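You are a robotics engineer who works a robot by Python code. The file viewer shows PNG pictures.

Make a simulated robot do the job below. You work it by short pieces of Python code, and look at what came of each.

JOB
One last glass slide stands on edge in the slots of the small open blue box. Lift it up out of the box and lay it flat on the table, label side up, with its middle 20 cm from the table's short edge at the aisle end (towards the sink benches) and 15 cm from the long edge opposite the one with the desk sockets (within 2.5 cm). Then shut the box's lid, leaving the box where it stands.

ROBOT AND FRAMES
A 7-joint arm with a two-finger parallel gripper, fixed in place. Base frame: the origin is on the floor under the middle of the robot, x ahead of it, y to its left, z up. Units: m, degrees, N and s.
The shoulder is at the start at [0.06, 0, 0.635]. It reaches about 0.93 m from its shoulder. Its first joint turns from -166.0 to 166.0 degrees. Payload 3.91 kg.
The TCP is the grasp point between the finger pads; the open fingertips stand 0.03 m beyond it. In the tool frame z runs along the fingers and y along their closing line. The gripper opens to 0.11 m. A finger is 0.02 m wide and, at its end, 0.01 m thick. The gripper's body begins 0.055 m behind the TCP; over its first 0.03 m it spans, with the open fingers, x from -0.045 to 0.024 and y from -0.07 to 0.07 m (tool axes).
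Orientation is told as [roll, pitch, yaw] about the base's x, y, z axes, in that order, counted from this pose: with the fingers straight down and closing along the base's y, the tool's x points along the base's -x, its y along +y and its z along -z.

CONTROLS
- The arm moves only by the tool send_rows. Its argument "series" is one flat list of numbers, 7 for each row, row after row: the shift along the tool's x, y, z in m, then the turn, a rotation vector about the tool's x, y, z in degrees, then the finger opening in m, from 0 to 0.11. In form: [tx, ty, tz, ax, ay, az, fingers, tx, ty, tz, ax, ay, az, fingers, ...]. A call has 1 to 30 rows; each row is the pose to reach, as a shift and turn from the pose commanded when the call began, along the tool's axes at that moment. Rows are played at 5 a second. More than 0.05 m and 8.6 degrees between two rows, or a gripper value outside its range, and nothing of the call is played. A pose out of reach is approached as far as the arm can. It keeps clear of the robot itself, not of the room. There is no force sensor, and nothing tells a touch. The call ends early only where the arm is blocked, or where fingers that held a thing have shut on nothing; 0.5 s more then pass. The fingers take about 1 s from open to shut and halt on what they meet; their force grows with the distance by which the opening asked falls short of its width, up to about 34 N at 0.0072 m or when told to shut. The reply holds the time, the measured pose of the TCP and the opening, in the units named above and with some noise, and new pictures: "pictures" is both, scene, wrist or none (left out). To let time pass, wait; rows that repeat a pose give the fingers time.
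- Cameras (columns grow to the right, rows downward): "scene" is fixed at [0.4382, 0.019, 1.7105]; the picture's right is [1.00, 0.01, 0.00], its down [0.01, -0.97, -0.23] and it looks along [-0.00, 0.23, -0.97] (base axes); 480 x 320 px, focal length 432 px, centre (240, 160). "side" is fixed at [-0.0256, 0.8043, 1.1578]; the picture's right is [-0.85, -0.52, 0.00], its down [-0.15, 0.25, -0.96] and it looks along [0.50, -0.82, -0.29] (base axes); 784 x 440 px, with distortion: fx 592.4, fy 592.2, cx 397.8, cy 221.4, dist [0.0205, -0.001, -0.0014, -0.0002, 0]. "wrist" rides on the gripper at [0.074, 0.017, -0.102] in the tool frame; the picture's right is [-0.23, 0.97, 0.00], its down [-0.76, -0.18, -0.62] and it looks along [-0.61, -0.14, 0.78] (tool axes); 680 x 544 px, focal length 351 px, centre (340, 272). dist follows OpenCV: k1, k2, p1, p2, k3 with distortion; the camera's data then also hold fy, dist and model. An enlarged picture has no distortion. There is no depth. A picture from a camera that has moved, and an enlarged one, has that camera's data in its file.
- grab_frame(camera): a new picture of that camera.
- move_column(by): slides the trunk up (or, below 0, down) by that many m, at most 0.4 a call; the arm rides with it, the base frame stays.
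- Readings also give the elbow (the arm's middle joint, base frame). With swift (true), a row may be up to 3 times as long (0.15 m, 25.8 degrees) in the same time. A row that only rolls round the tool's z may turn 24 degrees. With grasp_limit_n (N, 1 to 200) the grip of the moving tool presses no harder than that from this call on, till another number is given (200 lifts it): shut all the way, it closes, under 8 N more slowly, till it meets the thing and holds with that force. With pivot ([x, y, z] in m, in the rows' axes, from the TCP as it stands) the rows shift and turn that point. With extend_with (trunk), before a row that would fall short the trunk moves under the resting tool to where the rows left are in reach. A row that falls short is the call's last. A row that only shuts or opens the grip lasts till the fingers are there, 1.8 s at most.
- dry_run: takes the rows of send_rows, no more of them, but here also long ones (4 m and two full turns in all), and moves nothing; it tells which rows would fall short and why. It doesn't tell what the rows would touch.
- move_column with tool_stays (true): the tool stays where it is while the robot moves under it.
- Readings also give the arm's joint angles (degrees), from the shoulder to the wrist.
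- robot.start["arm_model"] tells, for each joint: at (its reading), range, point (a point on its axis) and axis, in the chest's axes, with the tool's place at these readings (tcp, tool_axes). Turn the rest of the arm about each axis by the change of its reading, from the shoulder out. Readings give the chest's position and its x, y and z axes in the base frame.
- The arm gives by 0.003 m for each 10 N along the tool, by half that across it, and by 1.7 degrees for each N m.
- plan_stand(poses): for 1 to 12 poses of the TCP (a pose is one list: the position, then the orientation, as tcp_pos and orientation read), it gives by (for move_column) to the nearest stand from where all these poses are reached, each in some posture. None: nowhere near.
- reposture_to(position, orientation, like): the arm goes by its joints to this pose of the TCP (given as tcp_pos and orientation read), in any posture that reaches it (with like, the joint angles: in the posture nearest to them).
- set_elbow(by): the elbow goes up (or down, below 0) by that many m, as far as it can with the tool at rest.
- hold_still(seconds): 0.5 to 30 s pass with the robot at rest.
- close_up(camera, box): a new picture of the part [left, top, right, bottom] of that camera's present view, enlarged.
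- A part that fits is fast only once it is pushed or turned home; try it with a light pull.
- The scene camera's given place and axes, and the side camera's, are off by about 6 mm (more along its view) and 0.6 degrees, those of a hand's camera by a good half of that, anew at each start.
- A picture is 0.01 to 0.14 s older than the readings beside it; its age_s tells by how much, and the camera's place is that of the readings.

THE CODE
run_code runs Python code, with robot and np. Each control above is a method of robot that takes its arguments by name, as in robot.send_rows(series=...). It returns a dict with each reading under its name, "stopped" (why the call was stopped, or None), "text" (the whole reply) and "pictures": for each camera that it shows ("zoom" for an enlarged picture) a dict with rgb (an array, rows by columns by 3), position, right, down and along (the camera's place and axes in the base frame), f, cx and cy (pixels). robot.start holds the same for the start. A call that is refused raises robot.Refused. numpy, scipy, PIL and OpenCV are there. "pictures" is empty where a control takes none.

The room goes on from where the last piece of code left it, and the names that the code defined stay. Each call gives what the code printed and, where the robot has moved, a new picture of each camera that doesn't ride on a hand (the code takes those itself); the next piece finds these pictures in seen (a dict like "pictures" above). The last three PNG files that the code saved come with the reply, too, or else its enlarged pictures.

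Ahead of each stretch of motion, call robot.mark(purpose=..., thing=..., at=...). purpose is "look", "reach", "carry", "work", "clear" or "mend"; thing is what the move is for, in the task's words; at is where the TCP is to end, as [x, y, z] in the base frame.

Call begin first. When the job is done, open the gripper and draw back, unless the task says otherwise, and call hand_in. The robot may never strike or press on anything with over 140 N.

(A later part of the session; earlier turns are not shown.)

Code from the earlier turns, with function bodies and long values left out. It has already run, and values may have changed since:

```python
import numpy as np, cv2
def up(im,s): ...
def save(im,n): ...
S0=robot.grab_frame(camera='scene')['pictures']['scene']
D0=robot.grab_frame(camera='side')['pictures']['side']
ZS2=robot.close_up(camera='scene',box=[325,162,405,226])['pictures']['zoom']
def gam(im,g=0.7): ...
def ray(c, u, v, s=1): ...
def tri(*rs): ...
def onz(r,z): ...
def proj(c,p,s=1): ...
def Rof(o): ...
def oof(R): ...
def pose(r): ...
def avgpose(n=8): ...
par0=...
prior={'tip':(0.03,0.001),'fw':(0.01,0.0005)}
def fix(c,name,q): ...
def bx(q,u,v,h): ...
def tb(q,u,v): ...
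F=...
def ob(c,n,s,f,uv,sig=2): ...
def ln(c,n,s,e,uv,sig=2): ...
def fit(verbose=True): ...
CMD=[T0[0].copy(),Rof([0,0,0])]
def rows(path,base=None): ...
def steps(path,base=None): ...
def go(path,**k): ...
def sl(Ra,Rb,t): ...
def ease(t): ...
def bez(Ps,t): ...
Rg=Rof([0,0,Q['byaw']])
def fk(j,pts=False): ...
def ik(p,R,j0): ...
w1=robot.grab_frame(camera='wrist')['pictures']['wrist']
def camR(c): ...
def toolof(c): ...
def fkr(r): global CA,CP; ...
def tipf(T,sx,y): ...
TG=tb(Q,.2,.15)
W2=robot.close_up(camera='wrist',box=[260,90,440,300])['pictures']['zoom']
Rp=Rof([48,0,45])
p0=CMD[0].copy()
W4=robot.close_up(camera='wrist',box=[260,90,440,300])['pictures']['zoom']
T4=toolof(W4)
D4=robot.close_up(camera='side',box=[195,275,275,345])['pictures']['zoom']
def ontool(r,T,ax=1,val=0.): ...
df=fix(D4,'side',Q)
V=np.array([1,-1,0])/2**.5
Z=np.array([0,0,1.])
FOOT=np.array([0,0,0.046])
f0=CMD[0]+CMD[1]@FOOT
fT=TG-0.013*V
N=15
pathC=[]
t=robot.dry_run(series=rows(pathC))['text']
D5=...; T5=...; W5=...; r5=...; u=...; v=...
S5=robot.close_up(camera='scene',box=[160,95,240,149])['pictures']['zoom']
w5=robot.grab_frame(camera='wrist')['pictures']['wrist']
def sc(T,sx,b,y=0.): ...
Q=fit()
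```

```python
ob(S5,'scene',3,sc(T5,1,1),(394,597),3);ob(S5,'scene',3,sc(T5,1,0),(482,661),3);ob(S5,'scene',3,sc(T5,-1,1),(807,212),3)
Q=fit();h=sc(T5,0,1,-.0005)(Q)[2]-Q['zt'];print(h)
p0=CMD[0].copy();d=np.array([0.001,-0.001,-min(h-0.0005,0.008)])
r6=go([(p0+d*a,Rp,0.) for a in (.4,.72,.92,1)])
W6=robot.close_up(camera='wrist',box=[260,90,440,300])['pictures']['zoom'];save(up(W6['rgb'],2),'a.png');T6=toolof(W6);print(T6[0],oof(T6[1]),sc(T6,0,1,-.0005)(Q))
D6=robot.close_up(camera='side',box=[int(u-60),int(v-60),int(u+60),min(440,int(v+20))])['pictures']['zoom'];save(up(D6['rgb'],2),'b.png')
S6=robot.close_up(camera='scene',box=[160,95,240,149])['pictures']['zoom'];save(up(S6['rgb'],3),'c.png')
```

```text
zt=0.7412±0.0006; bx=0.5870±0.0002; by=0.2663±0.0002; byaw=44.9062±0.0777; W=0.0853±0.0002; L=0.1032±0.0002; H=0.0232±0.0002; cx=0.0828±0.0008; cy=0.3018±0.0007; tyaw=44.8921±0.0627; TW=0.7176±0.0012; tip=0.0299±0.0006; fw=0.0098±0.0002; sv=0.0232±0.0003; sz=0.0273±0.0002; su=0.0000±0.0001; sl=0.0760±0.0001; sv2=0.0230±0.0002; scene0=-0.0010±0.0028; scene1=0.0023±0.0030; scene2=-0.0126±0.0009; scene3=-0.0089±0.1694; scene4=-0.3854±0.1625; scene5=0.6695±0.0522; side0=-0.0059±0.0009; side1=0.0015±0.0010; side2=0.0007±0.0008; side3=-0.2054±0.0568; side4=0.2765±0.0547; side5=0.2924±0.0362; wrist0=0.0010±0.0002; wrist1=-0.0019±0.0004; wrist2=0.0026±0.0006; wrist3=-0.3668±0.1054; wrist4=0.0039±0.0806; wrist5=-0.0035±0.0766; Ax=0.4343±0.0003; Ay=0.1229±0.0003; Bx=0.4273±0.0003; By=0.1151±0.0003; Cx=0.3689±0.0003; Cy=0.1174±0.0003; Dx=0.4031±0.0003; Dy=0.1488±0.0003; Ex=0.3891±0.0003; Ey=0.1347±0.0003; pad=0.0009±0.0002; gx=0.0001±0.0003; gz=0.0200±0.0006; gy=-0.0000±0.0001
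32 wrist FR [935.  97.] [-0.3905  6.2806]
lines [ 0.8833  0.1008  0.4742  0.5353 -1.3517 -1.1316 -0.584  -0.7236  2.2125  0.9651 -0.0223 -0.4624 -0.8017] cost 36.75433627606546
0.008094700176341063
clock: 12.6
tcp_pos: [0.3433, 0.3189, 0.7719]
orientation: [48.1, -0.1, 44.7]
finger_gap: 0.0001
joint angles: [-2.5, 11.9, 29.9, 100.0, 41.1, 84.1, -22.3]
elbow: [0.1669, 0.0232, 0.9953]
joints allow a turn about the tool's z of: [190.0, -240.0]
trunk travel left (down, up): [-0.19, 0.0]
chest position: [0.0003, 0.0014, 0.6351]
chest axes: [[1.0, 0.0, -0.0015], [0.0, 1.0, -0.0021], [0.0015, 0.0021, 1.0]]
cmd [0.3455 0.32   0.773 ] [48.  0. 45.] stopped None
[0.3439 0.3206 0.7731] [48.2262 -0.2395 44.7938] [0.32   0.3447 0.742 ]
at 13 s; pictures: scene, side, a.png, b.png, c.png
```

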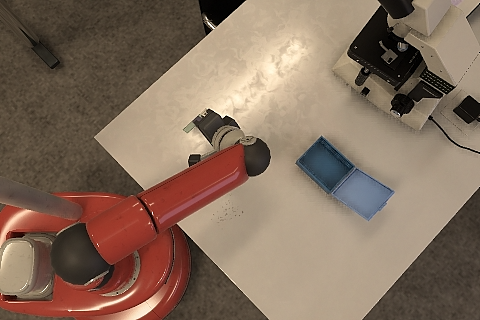

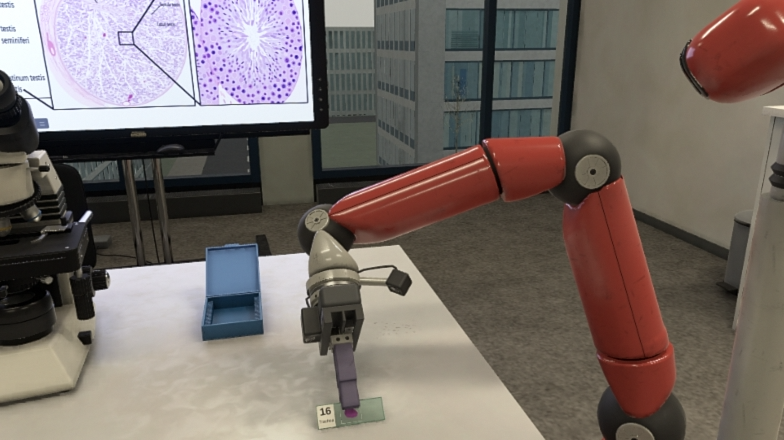

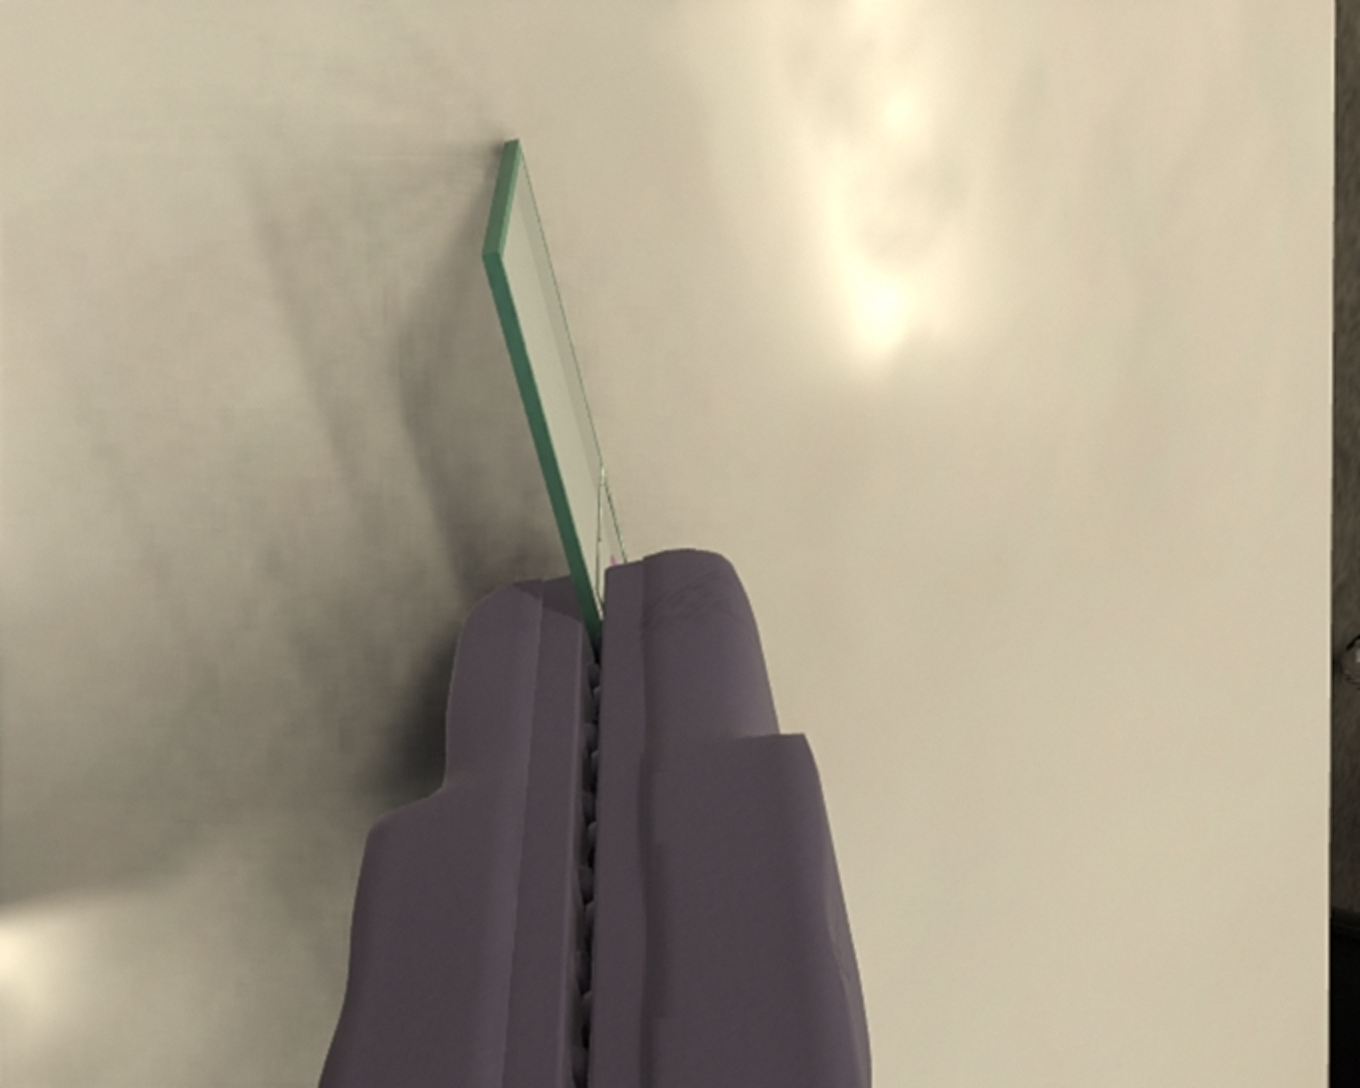

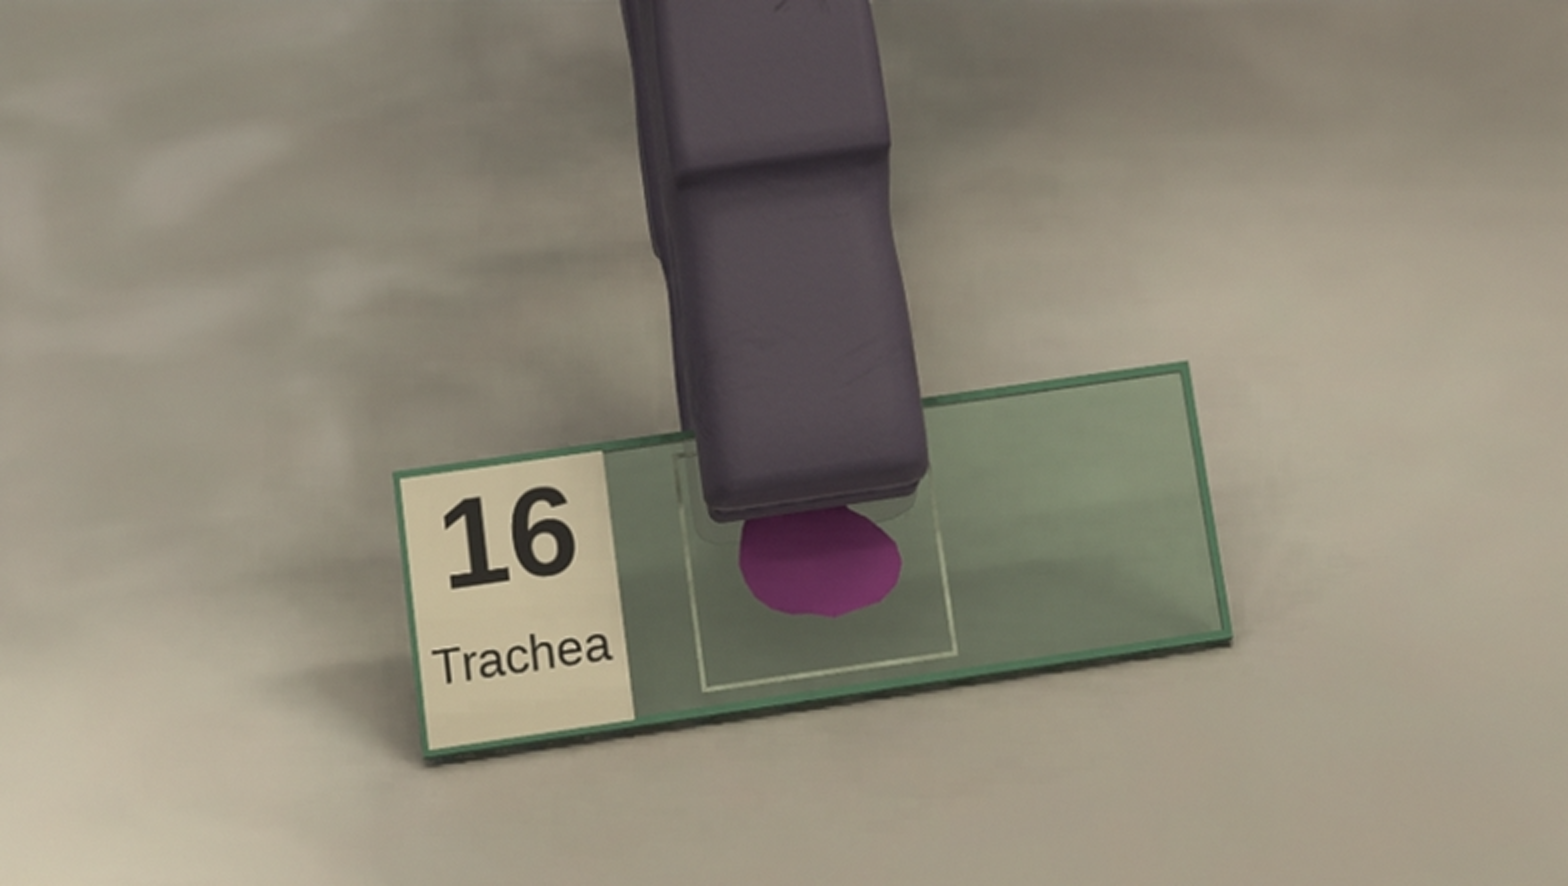

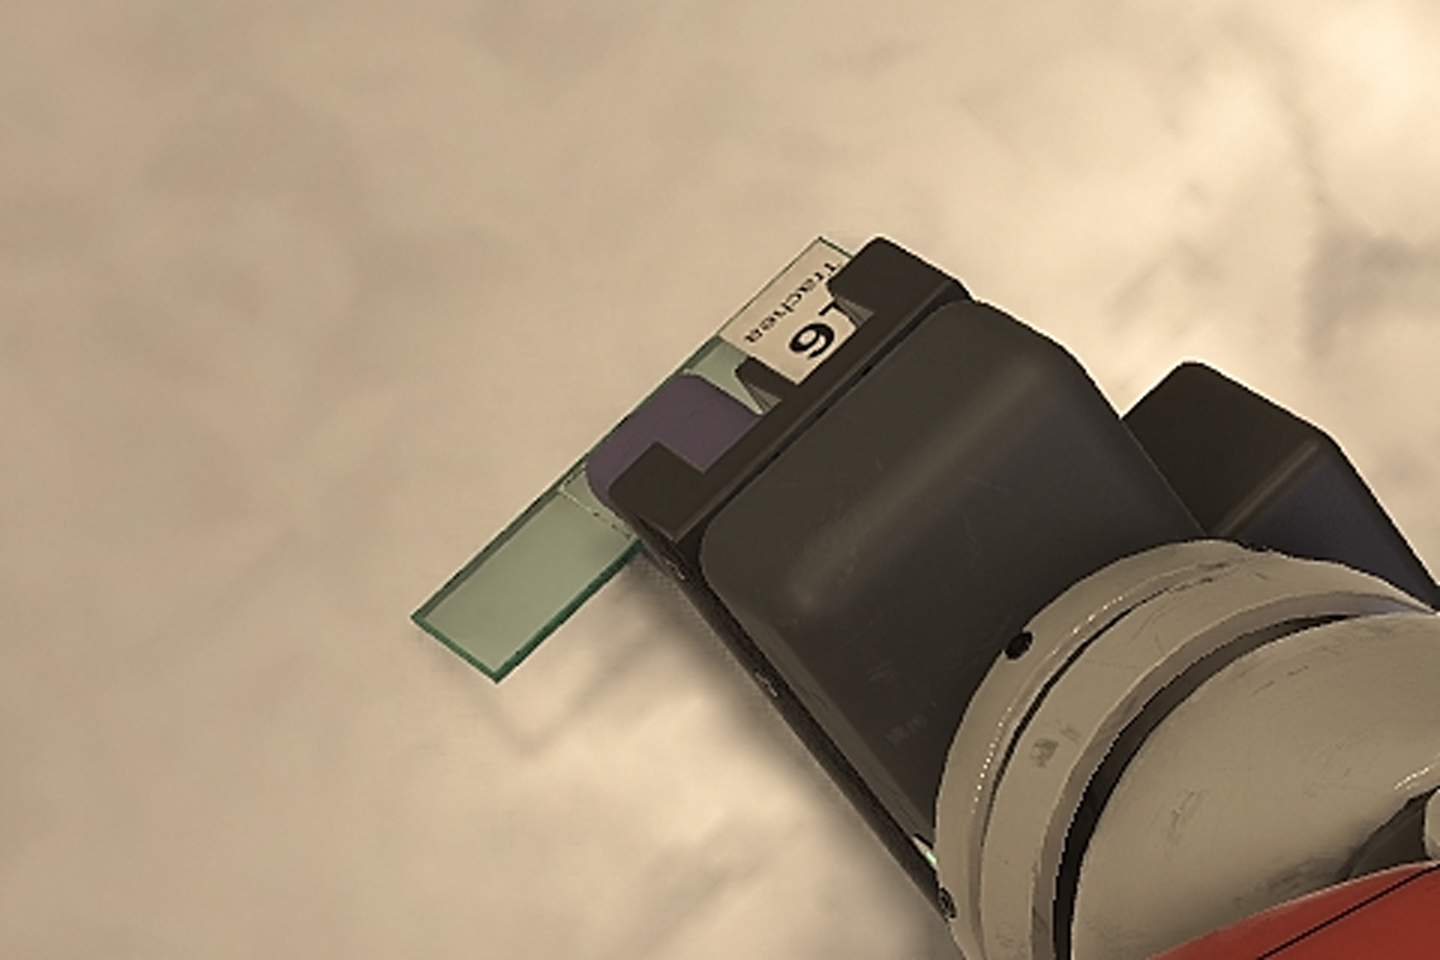

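```python
E0=CMD[0]+CMD[1]@np.array([0,0,0.03])
base=E0-0.0119*V-0.0119*Z
def lp(th,w,a,h):
    R=Rof([th,0,45]);return (base+V*a/1000+Z*h/1000-R@np.array([0,-w/2,0.03]),R,w)
path=[(CMD[0].copy(),Rp,0.005)]+[lp(*x) for x in [(45,.009,15.3,9.4),(40,.013,17.2,8.7),(34,.013,19.1,7.8),(28,.013,21,6.9),(23,.013,22.8,6.1),(20,.013,24.5,5.6),(18,.013,26.5,5.4),(17,.013,29,5.4),(16,.013,33,6)]]
print(steps(path));t=robot.dry_run(series=rows(path))['text'];print(t)
if t.startswith('every'):
    robot.mark(purpose='carry',thing='glass slide',at=[float(x) for x in path[-1][0]])
    r7=go(path)
    W7=robot.close_up(camera='wrist',box=[260,60,480,300])['pictures']['zoom'];save(up(W7['rgb'],2),'a.png');T7=toolof(W7);print(T7[0],oof(T7[1]))
    D7=robot.close_up(camera='side',box=[int(u-60),int(v-60),int(u+60),min(440,int(v+20))])['pictures']['zoom'];save(up(D7['rgb'],2),'b.png')
    D7b=robot.close_up(camera='side',box=[190,238,275,305])['pictures']['zoom'];save(up(gam(D7b['rgb']),2),'c.png')
```

```text
[(0.0, 0.0), (0.002, 3.0), (0.0028, 5.0), (0.0011, 6.0), (0.0011, 6.0), (0.0008, 5.0), (0.0003, 3.0), (0.0009, 2.0), (0.002, 1.0), (0.0035, 1.0)]
every row is in reach
clock: 15.2
tcp_pos: [0.3447, 0.3181, 0.7769]
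orientation: [15.8, 0.2, 44.8]
finger_gap: 0.013
joint angles: [-12.8, 7.3, 30.9, 94.5, 12.3, 79.8, -3.4]
elbow: [0.1337, 0.037, 1.0025]
joints allow a turn about the tool's z of: [180.0, -170.0]
trunk travel left (down, up): [-0.19, 0.0]
chest position: [0.0001, 0.0016, 0.6351]
chest axes: [[1.0, 0.0, -0.0011], [0.0, 1.0, -0.0023], [0.0011, 0.0023, 1.0]]
cmd [0.3461 0.3194 0.7776] [16.  0. 45.] stopped None
[0.344  0.3195 0.7765] [16.0227  0.0207 44.8789]
at 15 s; pictures: scene, side, a.png, b.png, c.png
```

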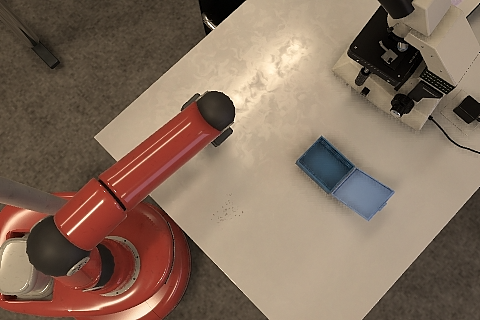

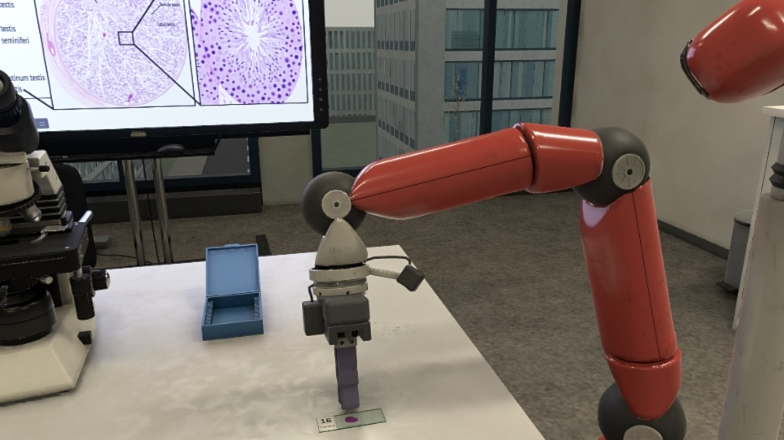

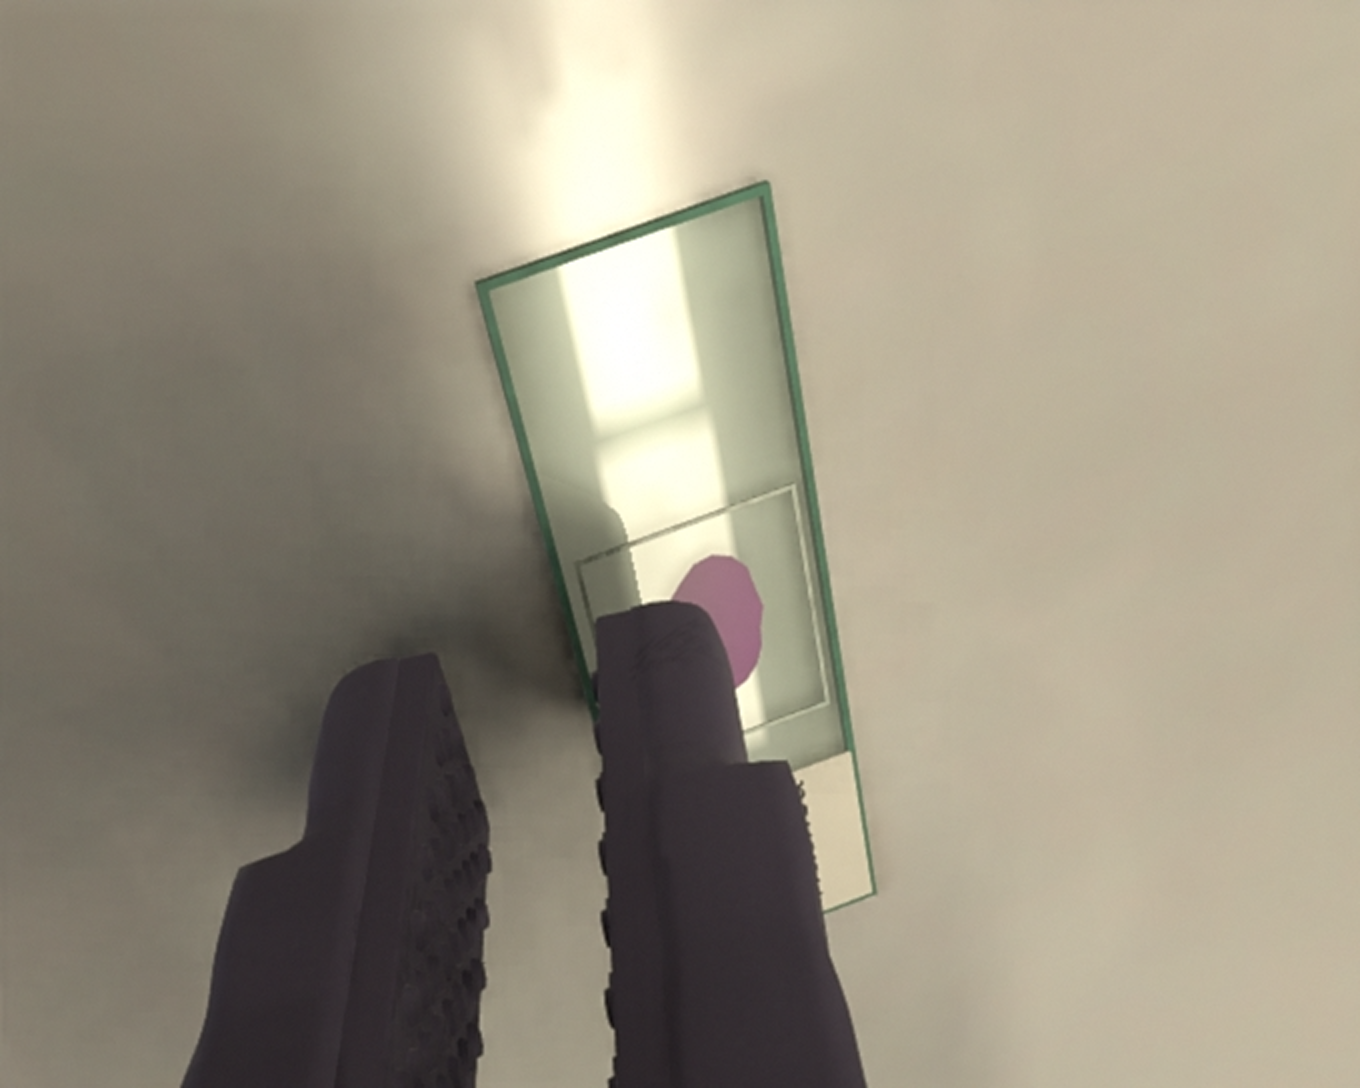

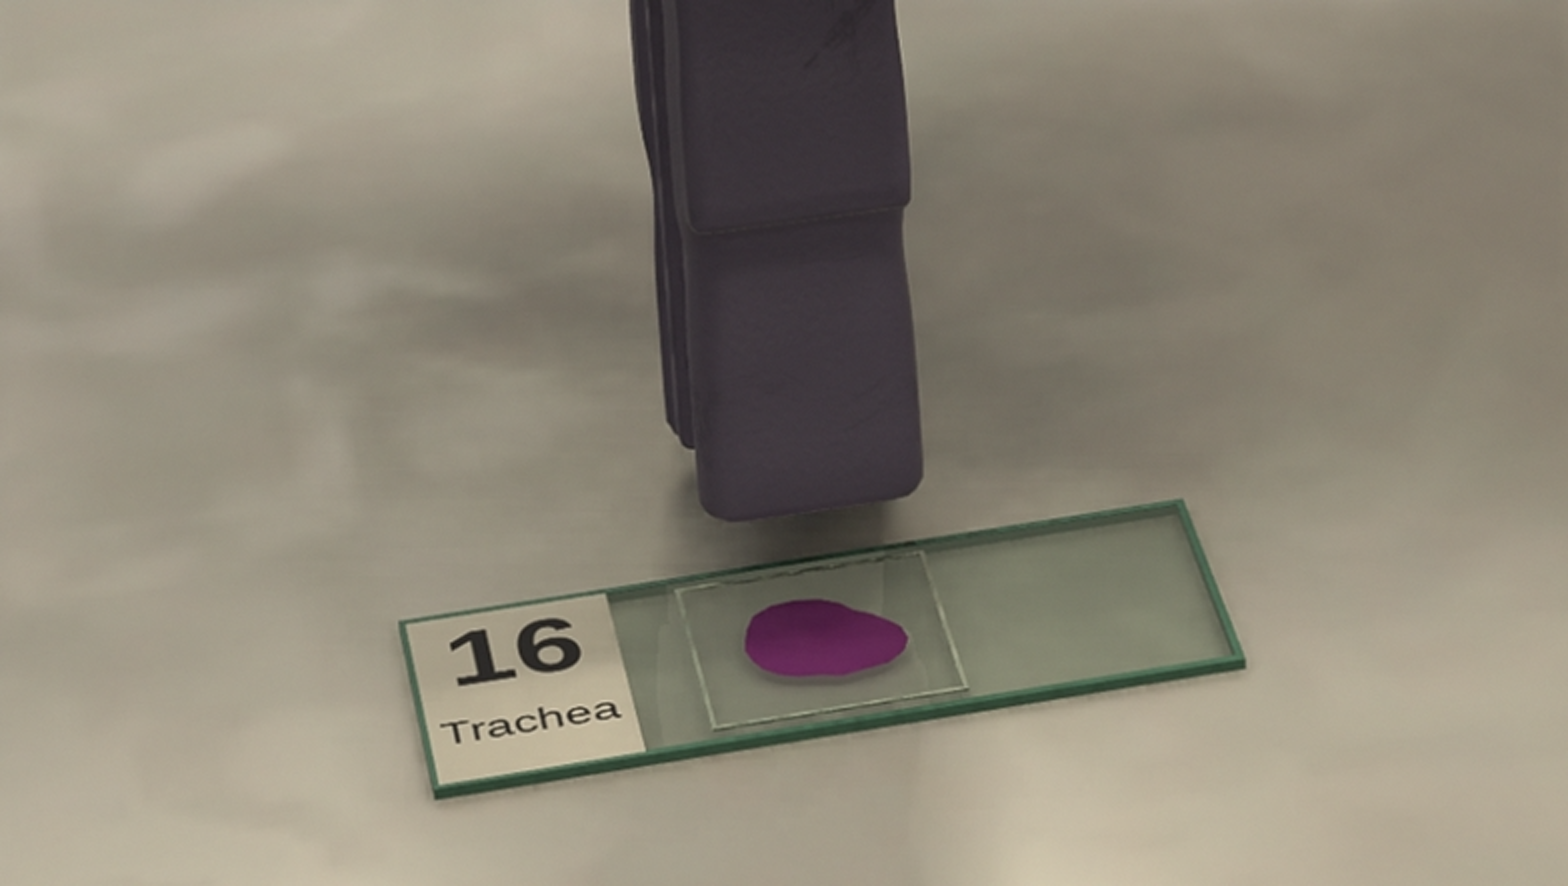

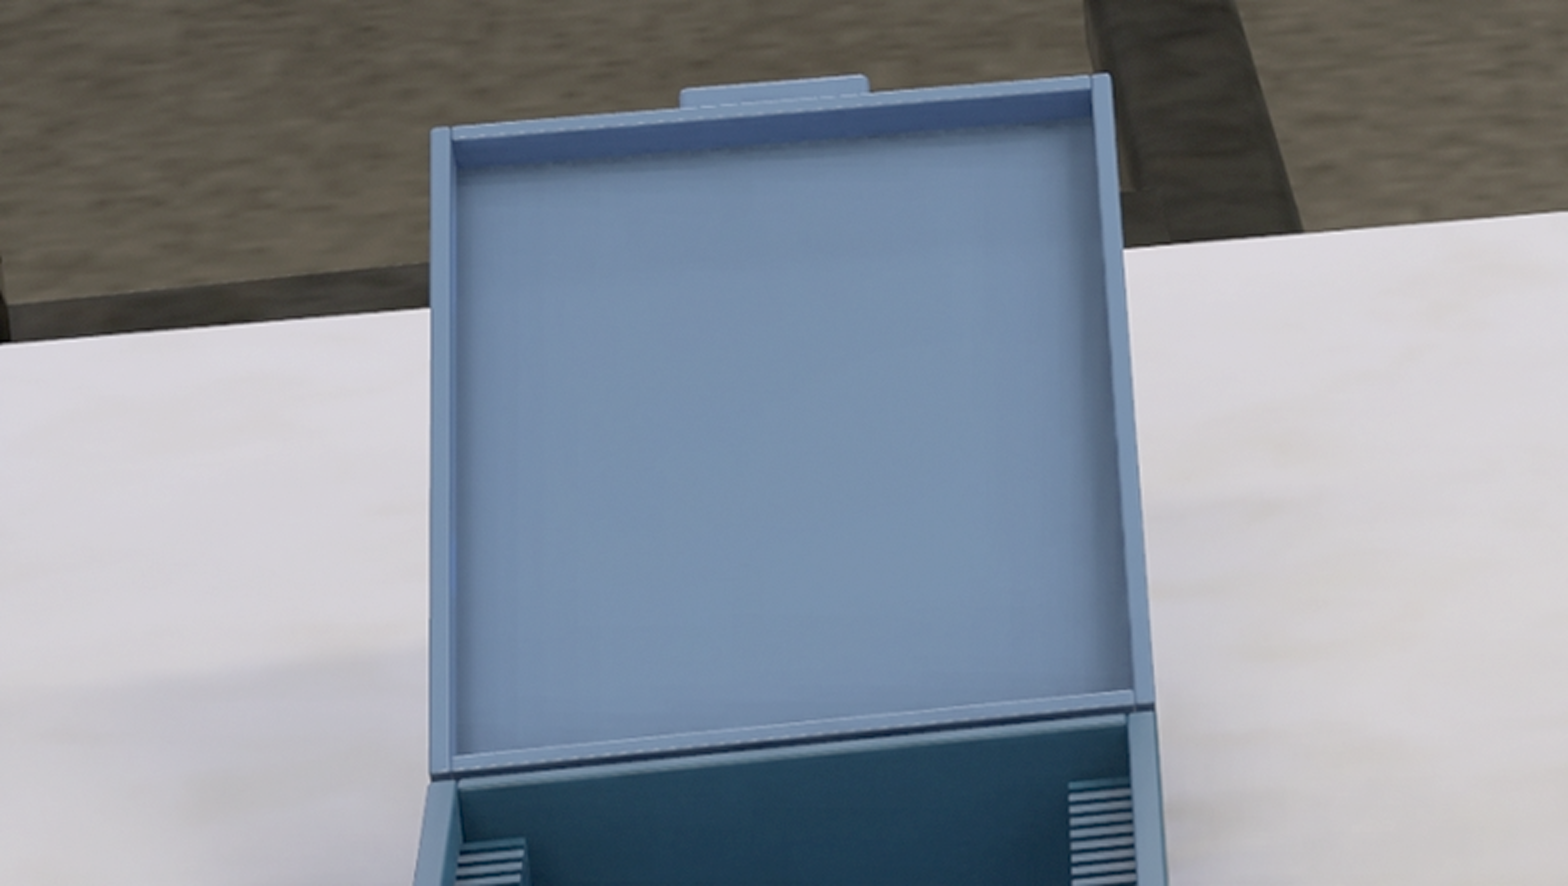

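```python
df=fix(D7,'side',Q)
c=np.array([onz(ray(df,*uv,2),Q['zt']+.001) for uv in [(398,621),(1183,499),(1246,661),(434,792)]])
def tuv(p):
    a=np.radians(Q['tyaw']);d=p-tb(Q,0,0);return np.array([d[0]*np.cos(a)+d[1]*np.sin(a),d[0]*np.sin(a)-d[1]*np.cos(a),d[2]])
def buv(p):
    a=np.radians(Q['byaw']);d=p-bx(Q,0,0,0);return np.array([d[0]*np.cos(a)+d[1]*np.sin(a),d[0]*np.sin(a)-d[1]*np.cos(a),d[2]])
print([tuv(p) for p in c],tuv(c.mean(0)))
sf=fix(ZS2,'scene',Q);df=fix(D7b,'side',Q);wf=fix(w1,'wrist',Q)
for k,a,b,cw in [('lidL',(1158,432),(431,128),None),('lidR',(758,866),(1111,73),None),('lid0L',(588,76),(429,775),(446,574)),('lid0R',(208,472),(1155,703),(286,301)),('tabL',(1045,615),(680,89),None),('tabR',(936,734),(867,74),None)]:
    rs=[ray(sf,*a,3),ray(df,*b,2)]+([ray(wf,*cw,2)] if cw else [])
    p,e=tri(*rs);print(k,buv(p)*1000,np.array(e)*1000)
for uv in [(1164,461),(768,888)]:
    for h in (.066,.069,.072): print(buv(onz(ray(sf,*uv,3),Q['zt']+h))*1000)
# microscope knob
p,e=tri(ray(fix(S0,'scene',Q),1187,340,3),ray(fix(D0,'side',Q),217,558,2));print('knob',buv(p),e)
for uv in [(997,212),(1258,392)]: print('base',buv(onz(ray(fix(S0,'scene',Q),*uv,3),Q['zt'])))
print('shoulder',buv(np.array([.06,0,.635])))
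```

```text
[array([0.2366, 0.1568, 0.001 ]), array([0.1609, 0.1577, 0.001 ]), array([0.1606, 0.1315, 0.001 ]), array([0.2362, 0.1306, 0.001 ])] [0.1986 0.1442 0.001 ]
lidL [ 42.7991 194.7483  75.1509] [0.1386 0.1386]
lidR [-42.8236 195.0087  75.1936] [0.0396 0.0396]
lid0L [ 42.6399 105.7935  23.0133] [0.1128 0.2343 0.1376]
lid0R [-42.8962 105.7558  23.2354] [0.3087 0.1851 0.4932]
tabL [ 11.7906 200.2721  75.8791] [0.2503 0.2503]
tabR [-11.736  200.3699  75.9249] [0.0848 0.0848]
[ 43.3714 199.2672  66.    ]
[ 42.297  198.8536  69.    ]
[ 41.2226 198.44    72.    ]
[-41.7417 199.2475  66.    ]
[-42.537 198.834  69.   ]
[-43.3323 198.4204  72.    ]
knob [0.1749 0.0853 0.0759] [0.001321057003741792, 0.0013210570037417199]
base [ 0.1905 -0.0946  0.    ]
base [0.2212 0.1537 0.    ]
shoulder [-0.5613 -0.1834 -0.1062]
at 15 s; pictures: none, as the robot has not moved
```

```python
a_=np.radians(Q['byaw']);BU=np.array([np.cos(a_),np.sin(a_),0]);BV=np.array([np.sin(a_),-np.cos(a_),0])
HG=bx(Q,0,.1045,.0231)
def lidax(phi):
    f=np.radians(phi);return -np.cos(f)*BV+np.sin(f)*Z,np.sin(f)*BV+np.cos(f)*Z
def Rfork(gam_,psi):
    g,s=np.radians([gam_,psi]);a=np.sin(g)*BV+np.cos(g)*Z;b=np.cos(g)*BV-np.sin(g)*Z
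    z=np.sin(s)*BU-np.cos(s)*a;y=-b;return np.array([np.cross(y,z),y,z]).T
WF=0.022;PSI=44
def fork(phi,gam_,r=.092,n=.0075,u=-.004,w=WF,psi=PSI):
    er,en=lidax(phi);R=Rfork(gam_,psi);K=HG+u*BU+r*er+n*en
    return (K-R@np.array([.01,-w/2,.03]),R,w)
def boxpts(x,y,z,st):
    g=np.meshgrid(*[np.linspace(a,b,int(np.ceil((b-a)/st))+1) for a,b in (x,y,z)],indexing='ij');P=np.stack(g,-1)
    m=np.ones(P.shape[:3],bool);m[1:-1,1:-1,1:-1]=False;return P[m]
FP=np.r_[boxpts((-.01,.01),(0,.01),(.008,.03),.001),boxpts((-.01,.01),(0,.016),(-.055,.008),.003)]
BP=np.r_[boxpts((-.047,.025),(-.055,.055),(-.11,-.055),.008),boxpts((.055,.11),(-.01,.045),(-.14,-.09),.008),boxpts((-.05,.05),(-.05,.05),(-.25,-.11),.015)]
def parts(ps):
    p,R,w=ps;f=FP+[0,w/2,0];return p+f@R.T,p+(f*[1,-1,1])@R.T,p+BP@R.T
def sdb(P,lo,hi):
    lo,hi=np.array(lo),np.array(hi);q=np.abs(P-(lo+hi)/2)-(hi-lo)/2;return (np.linalg.norm(np.maximum(q,0),axis=1)+np.minimum(q.max(1),0)).min()
def dlid(P,phi):
    er,en=lidax(phi);L=(P-HG)@np.array([BU,er,en]).T
    return min(sdb(L,(-.0427,.0013,0),(.0427,.1045,.0075)),sdb(L,(-.012,.1,.002),(.012,.1096,.005)))
def dbox(P): return sdb((P-bx(Q,0,0,0))@np.array([BU,BV,Z]).T,(-.0427,0,0),(.0427,.1032,.0233))
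def gof(phi): return float(np.interp(phi,[0,20,40,60,90,120,150,160],[-32,-31,-25,-15,5,25,45,45]))
def rep(ps,phi):
    f,b,bd=parts(ps);A=np.r_[f,b,bd]
    return 'front %.1f back %.1f body %.0f box %.1f table %.1f/%.0f'%tuple(1000*np.array([dlid(f,phi),dlid(b,phi),dlid(bd,phi),dbox(A),np.r_[f,b][:,2].min()-Q['zt'],bd[:,2].min()-Q['zt']]))
fkr(r7);j=np.array(r7['joint angles'])
ent=fork(149.7,45,n=.0165);print('entry',rep(ent,149.7),oof(ent[1]))
pre=(ent[0]-ent[1][:,2]*.035,ent[1],WF)
N=18;pathL=[]
TIP=np.array([0,0,.03]);t0=CMD[0]+CMD[1]@TIP;t1=pre[0]+pre[1]@TIP
for i in range(1,N+1):
    t=ease(i/N)*.75+.25*i/N;R=sl(CMD[1],pre[1],ease(np.clip((i-1)/(N-3),0,1)))
    k=bez([t0,t0+.06*Z+.03*BV,(t0+t1)/2+.06*Z-.04*BU,t1-pre[1][:,2]*.07-.02*BU,t1],t);pathL.append((k-R@TIP,R,.013 if i<3 else WF))
print(steps(pathL))
for ps in pathL:
    j,e=ik(ps[0],ps[1],j);print(buv(ps[0]),j.round(0),round(e,1),rep(ps,149.7))
arc=[]
for phi in list(range(150,0,-10))+[5,0]:
    g=gof(phi);dl=np.radians(phi-90-g);ps=fork(phi,g,n=.0075+.0125*max(0,np.tan(dl)));arc.append(ps)
    j,e=ik(ps[0],ps[1],j);print(phi,j.round(0),round(e,1),rep(ps,phi))
print(robot.dry_run(series=rows(pathL+[ent]+arc[::2]))['text'])
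```

```text
entry front 4.8 back 5.5 body 46 box 86.0 table 48.2/60 [ 54.271  -29.4193  10.5792]
[(0.0057, 0.0), (0.0098, 0.7), (0.0149, 1.9), (0.021, 2.9), (0.028, 3.7), (0.0353, 4.4), (0.0419, 4.9), (0.0471, 5.1), (0.0498, 5.2), (0.0495, 5.1), (0.0461, 4.9), (0.04, 4.4), (0.032, 3.7), (0.0236, 2.9), (0.0164, 1.9), (0.0119, 0.7), (0.0094, 0.0), (0.0066, 0.0)]
[-0.1332 -0.2048  0.0413] [-13.   8.  31.  93.  12.  81.  -4.] 0.0 front 320.3 back 292.4 body 252 box 154.0 table 7.9/79
[-0.1332 -0.1985  0.0488] [-12.   7.  30.  92.  13.  82.  -5.] 0.0 front 316.0 back 288.1 body 248 box 151.2 table 15.3/86
[-0.1334 -0.1871  0.0583] [-10.   7.  30.  92.  14.  82.  -6.] 0.0 front 311.7 back 275.4 body 239 box 145.5 table 23.1/94
[-0.1334 -0.169   0.069 ] [-8.  6. 28. 91. 17. 82. -9.] 0.0 front 297.5 back 261.4 body 225 box 137.1 table 33.2/101
[-0.133  -0.1434  0.0802] [ -5.   5.  26.  91.  20.  83. -13.] 0.0 front 276.6 back 241.1 body 205 box 127.8 table 43.8/109
[-0.1319 -0.1099  0.0912] [ -2.   5.  24.  89.  23.  83. -18.] 0.0 front 249.0 back 214.0 body 182 box 122.2 table 54.1/115
[-0.1297 -0.0692  0.1013] [  2.   7.  21.  87.  27.  84. -22.] 0.0 front 215.1 back 181.0 body 158 box 103.5 table 63.7/120
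[-0.1264 -0.0231  0.1099] [  6.  10.  19.  83.  31.  85. -26.] 0.0 front 176.6 back 146.5 body 139 box 86.2 table 72.0/122
[-0.1216  0.026   0.1166] [ 10.  14.  18.  79.  34.  86. -29.] 0.0 front 139.5 back 112.1 body 120 box 85.2 table 78.7/122
[-0.1154  0.0749  0.121 ] [ 13.  19.  17.  72.  38.  88. -31.] 0.0 front 110.9 back 86.7 body 99 box 84.3 table 83.4/121
[-0.1076  0.1204  0.1231] [ 15.  25.  17.  65.  40.  89. -32.] 0.0 front 89.6 back 65.2 body 92 box 84.8 table 85.9/117
[-0.0984  0.1593  0.1229] [ 17.  30.  17.  58.  43.  90. -31.] 0.0 front 68.8 back 44.2 body 100 box 94.5 table 86.2/111
[-0.0881  0.1896  0.1207] [ 18.  36.  17.  51.  45.  91. -30.] 0.0 front 49.8 back 26.2 body 107 box 106.8 table 84.6/104
[-0.0772  0.2102  0.117 ] [ 18.  40.  17.  45.  46.  91. -29.] 0.0 front 36.3 back 23.2 body 108 box 114.7 table 81.4/97
[-0.0662  0.2215  0.1124] [ 17.  43.  17.  41.  47.  91. -28.] 0.0 front 26.0 back 19.6 body 104 box 118.3 table 77.2/90
[-0.056   0.2254  0.1078] [ 16.  45.  17.  38.  47.  91. -27.] 0.0 front 19.8 back 17.8 body 96 box 117.8 table 72.8/85
[-0.0475  0.2247  0.1038] [ 15.  47.  17.  37.  47.  90. -26.] 0.0 front 15.7 back 15.2 body 88 box 114.6 table 68.8/81
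[-0.042   0.2225  0.101 ] [ 15.  47.  17.  37.  47.  90. -26.] 0.0 front 12.8 back 12.1 body 81 box 111.1 table 66.0/78
150 [ 12.  46.  17.  41.  47.  85. -27.] 0.0 front 10.4 back 0.0 body 48 box 86.9 table 52.6/64
140 [ 11.  42.  16.  44.  44.  83. -30.] 0.0 front 11.5 back 0.0 body 48 box 88.7 table 68.3/87
130 [ 10.  37.  15.  48.  41.  79. -32.] 0.0 front 12.4 back 0.0 body 48 box 90.2 table 82.3/102
120 [  8.  33.  14.  52.  38.  75. -35.] 0.0 front 13.3 back 0.0 body 49 box 91.4 table 94.3/114
110 [  6.  28.  14.  57.  34.  71. -37.] 0.0 front 14.1 back 0.0 body 49 box 92.5 table 103.7/123
100 [  3.  23.  13.  63.  31.  66. -39.] 0.0 front 14.1 back -0.0 body 49 box 92.4 table 110.4/129
90 [  1.  19.  13.  68.  27.  60. -40.] 0.0 front 13.4 back 0.0 body 49 box 92.2 table 114.2/132
80 [ -2.  16.  12.  73.  22.  54. -40.] 0.0 front 12.8 back -0.0 body 49 box 90.8 table 114.1/130
70 [ -5.  12.  12.  79.  16.  48. -38.] 0.0 front 12.1 back 0.0 body 50 box 84.2 table 107.5/121
60 [ -9.   9.  12.  84.   8.  41. -35.] 0.0 front 11.5 back 0.0 body 50 box 74.9 table 98.2/108
50 [-12.   7.  12.  89.   1.  36. -30.] 0.0 front 10.7 back 0.0 body 50 box 64.2 table 87.5/95
40 [-16.   6.  11.  93.  -9.  32. -23.] 0.0 front 9.6 back 0.0 body 50 box 51.2 table 74.5/80
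30 [-19.   5.  10.  97. -17.  28. -17.] 0.0 front 8.0 back 0.0 body 51 box 37.3 table 60.6/64
20 [-21.   5.   9. 101. -27.  26.  -8.] 0.0 front 6.7 back -0.0 body 52 box 22.9 table 45.1/47
10 [-23.   5.   9. 103. -32.  24.  -3.] 0.0 front 5.2 back -0.0 body 53 box 11.8 table 29.7/32
5 [-24.   6.   8. 104. -35.  23.   0.] 0.0 front 4.6 back 0.0 body 53 box 6.4 table 21.8/23
0 [-25.   6.   8. 105. -37.  22.   3.] 0.0 front 4.2 back -0.0 body 54 box 6.2 table 13.6/15
every row is in reach
at 15 s; pictures: scene, side
```

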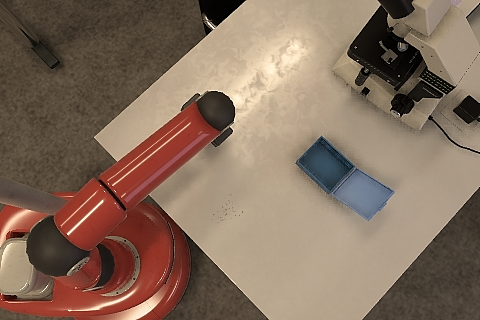

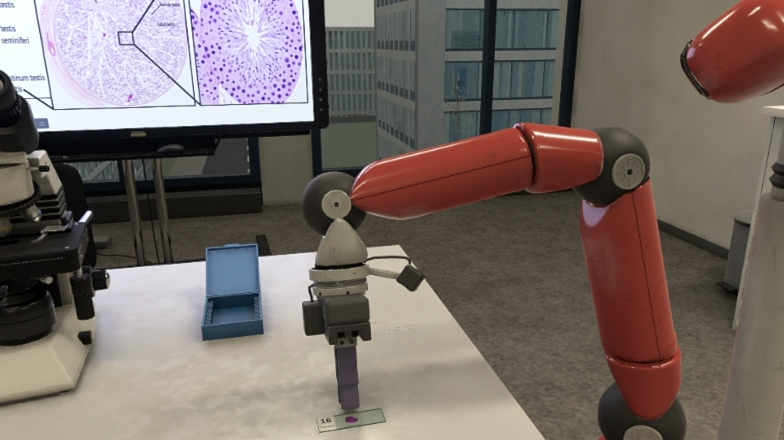

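```python
robot.mark(purpose='reach',thing="box's lid",at=[float(x) for x in ent[0]])
r8=go(pathL)
W8=robot.close_up(camera='wrist',box=[220,20,500,300])['pictures']['zoom'];T8=toolof(W8);print(T8[0],oof(T8[1]),oof(CMD[1]))
def drawlid(c,name,phi,s=2):
    im=up(gam(c['rgb'],.8),s).copy();cf=fix(c,name,Q);er,en=lidax(phi)
    pts=[HG+uu*BU+r*er+n*en for uu in (-.0427,.0427) for r in (.0013,.1045) for n in (0,.0075)]
    for p in pts: cv2.circle(im,tuple(int(x) for x in proj(cf,p,s)),3,(255,0,0),-1)
    for k in ('FL','FR','BL','BR','FRb','FLb','BRb'): cv2.circle(im,tuple(int(x) for x in proj(cf,F[k](Q),s)),3,(0,255,0),-1)
    return im
save(drawlid(W8,'wrist',149.7),'a.png')
```

```text
clock: 19.3
tcp_pos: [0.7143, 0.0779, 0.8414]
orientation: [54.3, -29.5, 10.7]
finger_gap: 0.022
joint angles: [14.4, 45.8, 15.9, 38.4, 47.9, 89.7, -27.0]
elbow: [0.3457, -0.0606, 0.8692]
joints allow a turn about the tool's z of: [200.0, -150.0]
trunk travel left (down, up): [-0.19, 0.0]
chest position: [0.0021, 0.0001, 0.634]
chest axes: [[1.0, 0.0, -0.0033], [0.0, 1.0, -0.0005], [0.0033, 0.0005, 1.0]]
cmd [0.7143 0.0792 0.8423] [ 54.271  -29.4193  10.5792] stopped None
[0.7141 0.079  0.843 ] [ 54.3801 -29.7003  10.7768] [ 54.271  -29.4193  10.5792]
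at 19 s; pictures: scene, side, a.png
```

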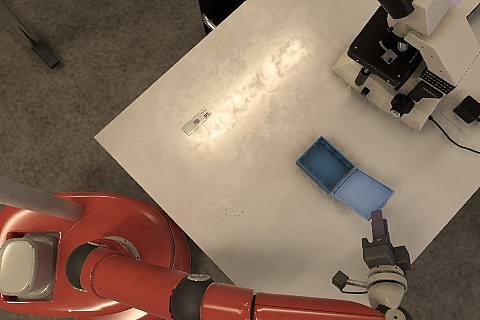

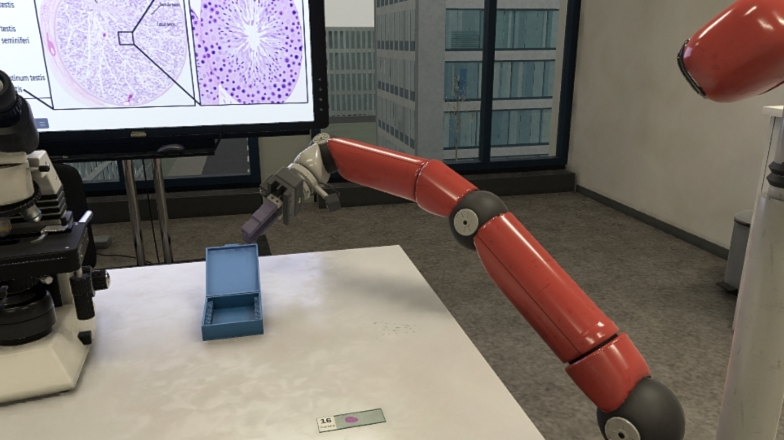

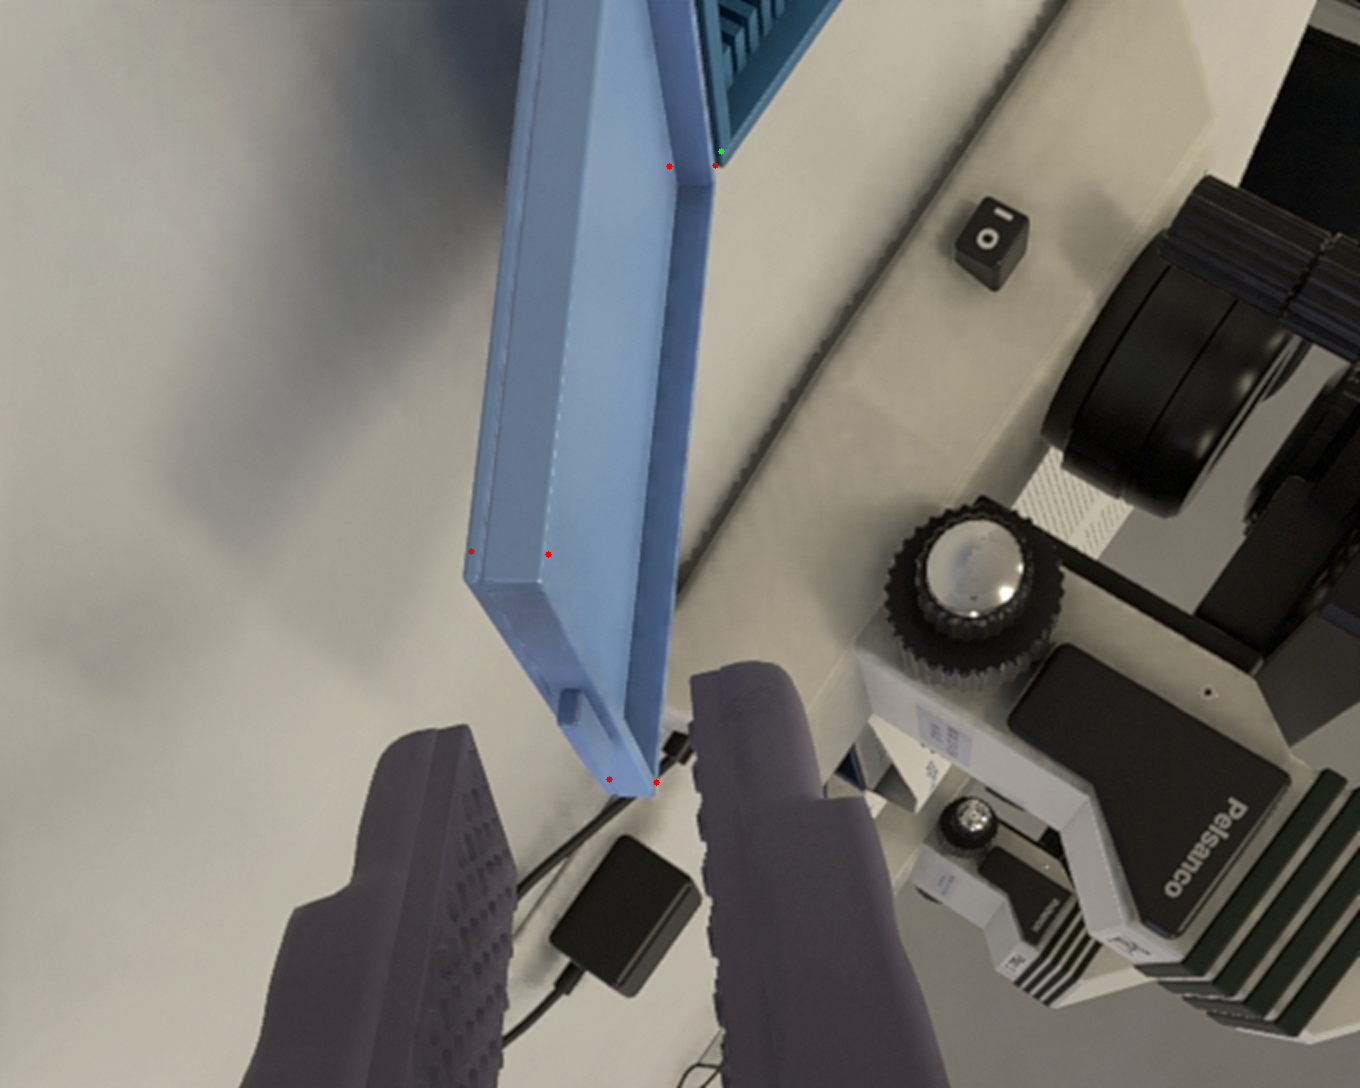

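```python
def arcp(phi,dn=0.,dr=0.,w=WF):
    g=gof(phi);dl=np.radians(phi-90-g)
    return fork(phi,g,r=.092+dr,n=.0075+dn+(.0125-dr)*max(0,np.tan(dl)),psi=float(np.interp(phi,[0,90,150],[32,40,44])),w=w)
path=[(ent[0]-ent[1][:,2]*s,ent[1],WF) for s in (.028,.016,.006,.001)]+[arcp(p,dr=.001) for p in (150,146,141,135,129,123,118)]
print(steps(path));t=robot.dry_run(series=rows(path))['text'];print(t)
if t.startswith('every'):
    robot.mark(purpose='work',thing="box's lid",at=[float(x) for x in arcp(0)[0]])
    r9=go(path)
    W9=robot.close_up(camera='wrist',box=[220,20,500,300])['pictures']['zoom'];save(drawlid(W9,'wrist',118),'a.png')
    S9=robot.close_up(camera='scene',box=[285,128,395,215])['pictures']['zoom'];save(drawlid(S9,'scene',118,3),'b.png')
    D9=robot.close_up(camera='side',box=[180,215,300,348])['pictures']['zoom'];save(drawlid(D9,'side',118),'c.png')
```

```text
[(0.007, 0.0), (0.012, 0.0), (0.01, 0.0), (0.005, 0.0), (0.0053, 0.0), (0.008, 2.7), (0.01, 3.3), (0.012, 4.0), (0.012, 4.0), (0.0121, 4.0), (0.0101, 3.3)]
every row is in reach
clock: 21.9
tcp_pos: [0.6852, 0.142, 0.8729]
orientation: [30.5, -37.8, 25.1]
finger_gap: 0.022
joint angles: [5.8, 32.3, 12.0, 50.8, 36.6, 77.6, -34.2]
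elbow: [0.2944, -0.0168, 0.9329]
joints allow a turn about the tool's z of: [210.0, -150.0]
trunk travel left (down, up): [-0.19, 0.0]
chest position: [0.0019, 0.0005, 0.6339]
chest axes: [[1.0, 0.0, -0.003], [0.0, 1.0, -0.0011], [0.003, 0.0011, 1.0]]
cmd [0.6862 0.1433 0.8735] [ 30.4779 -37.6813  25.1202] stopped None
at 22 s; pictures: scene, side, a.png, b.png, c.png
```

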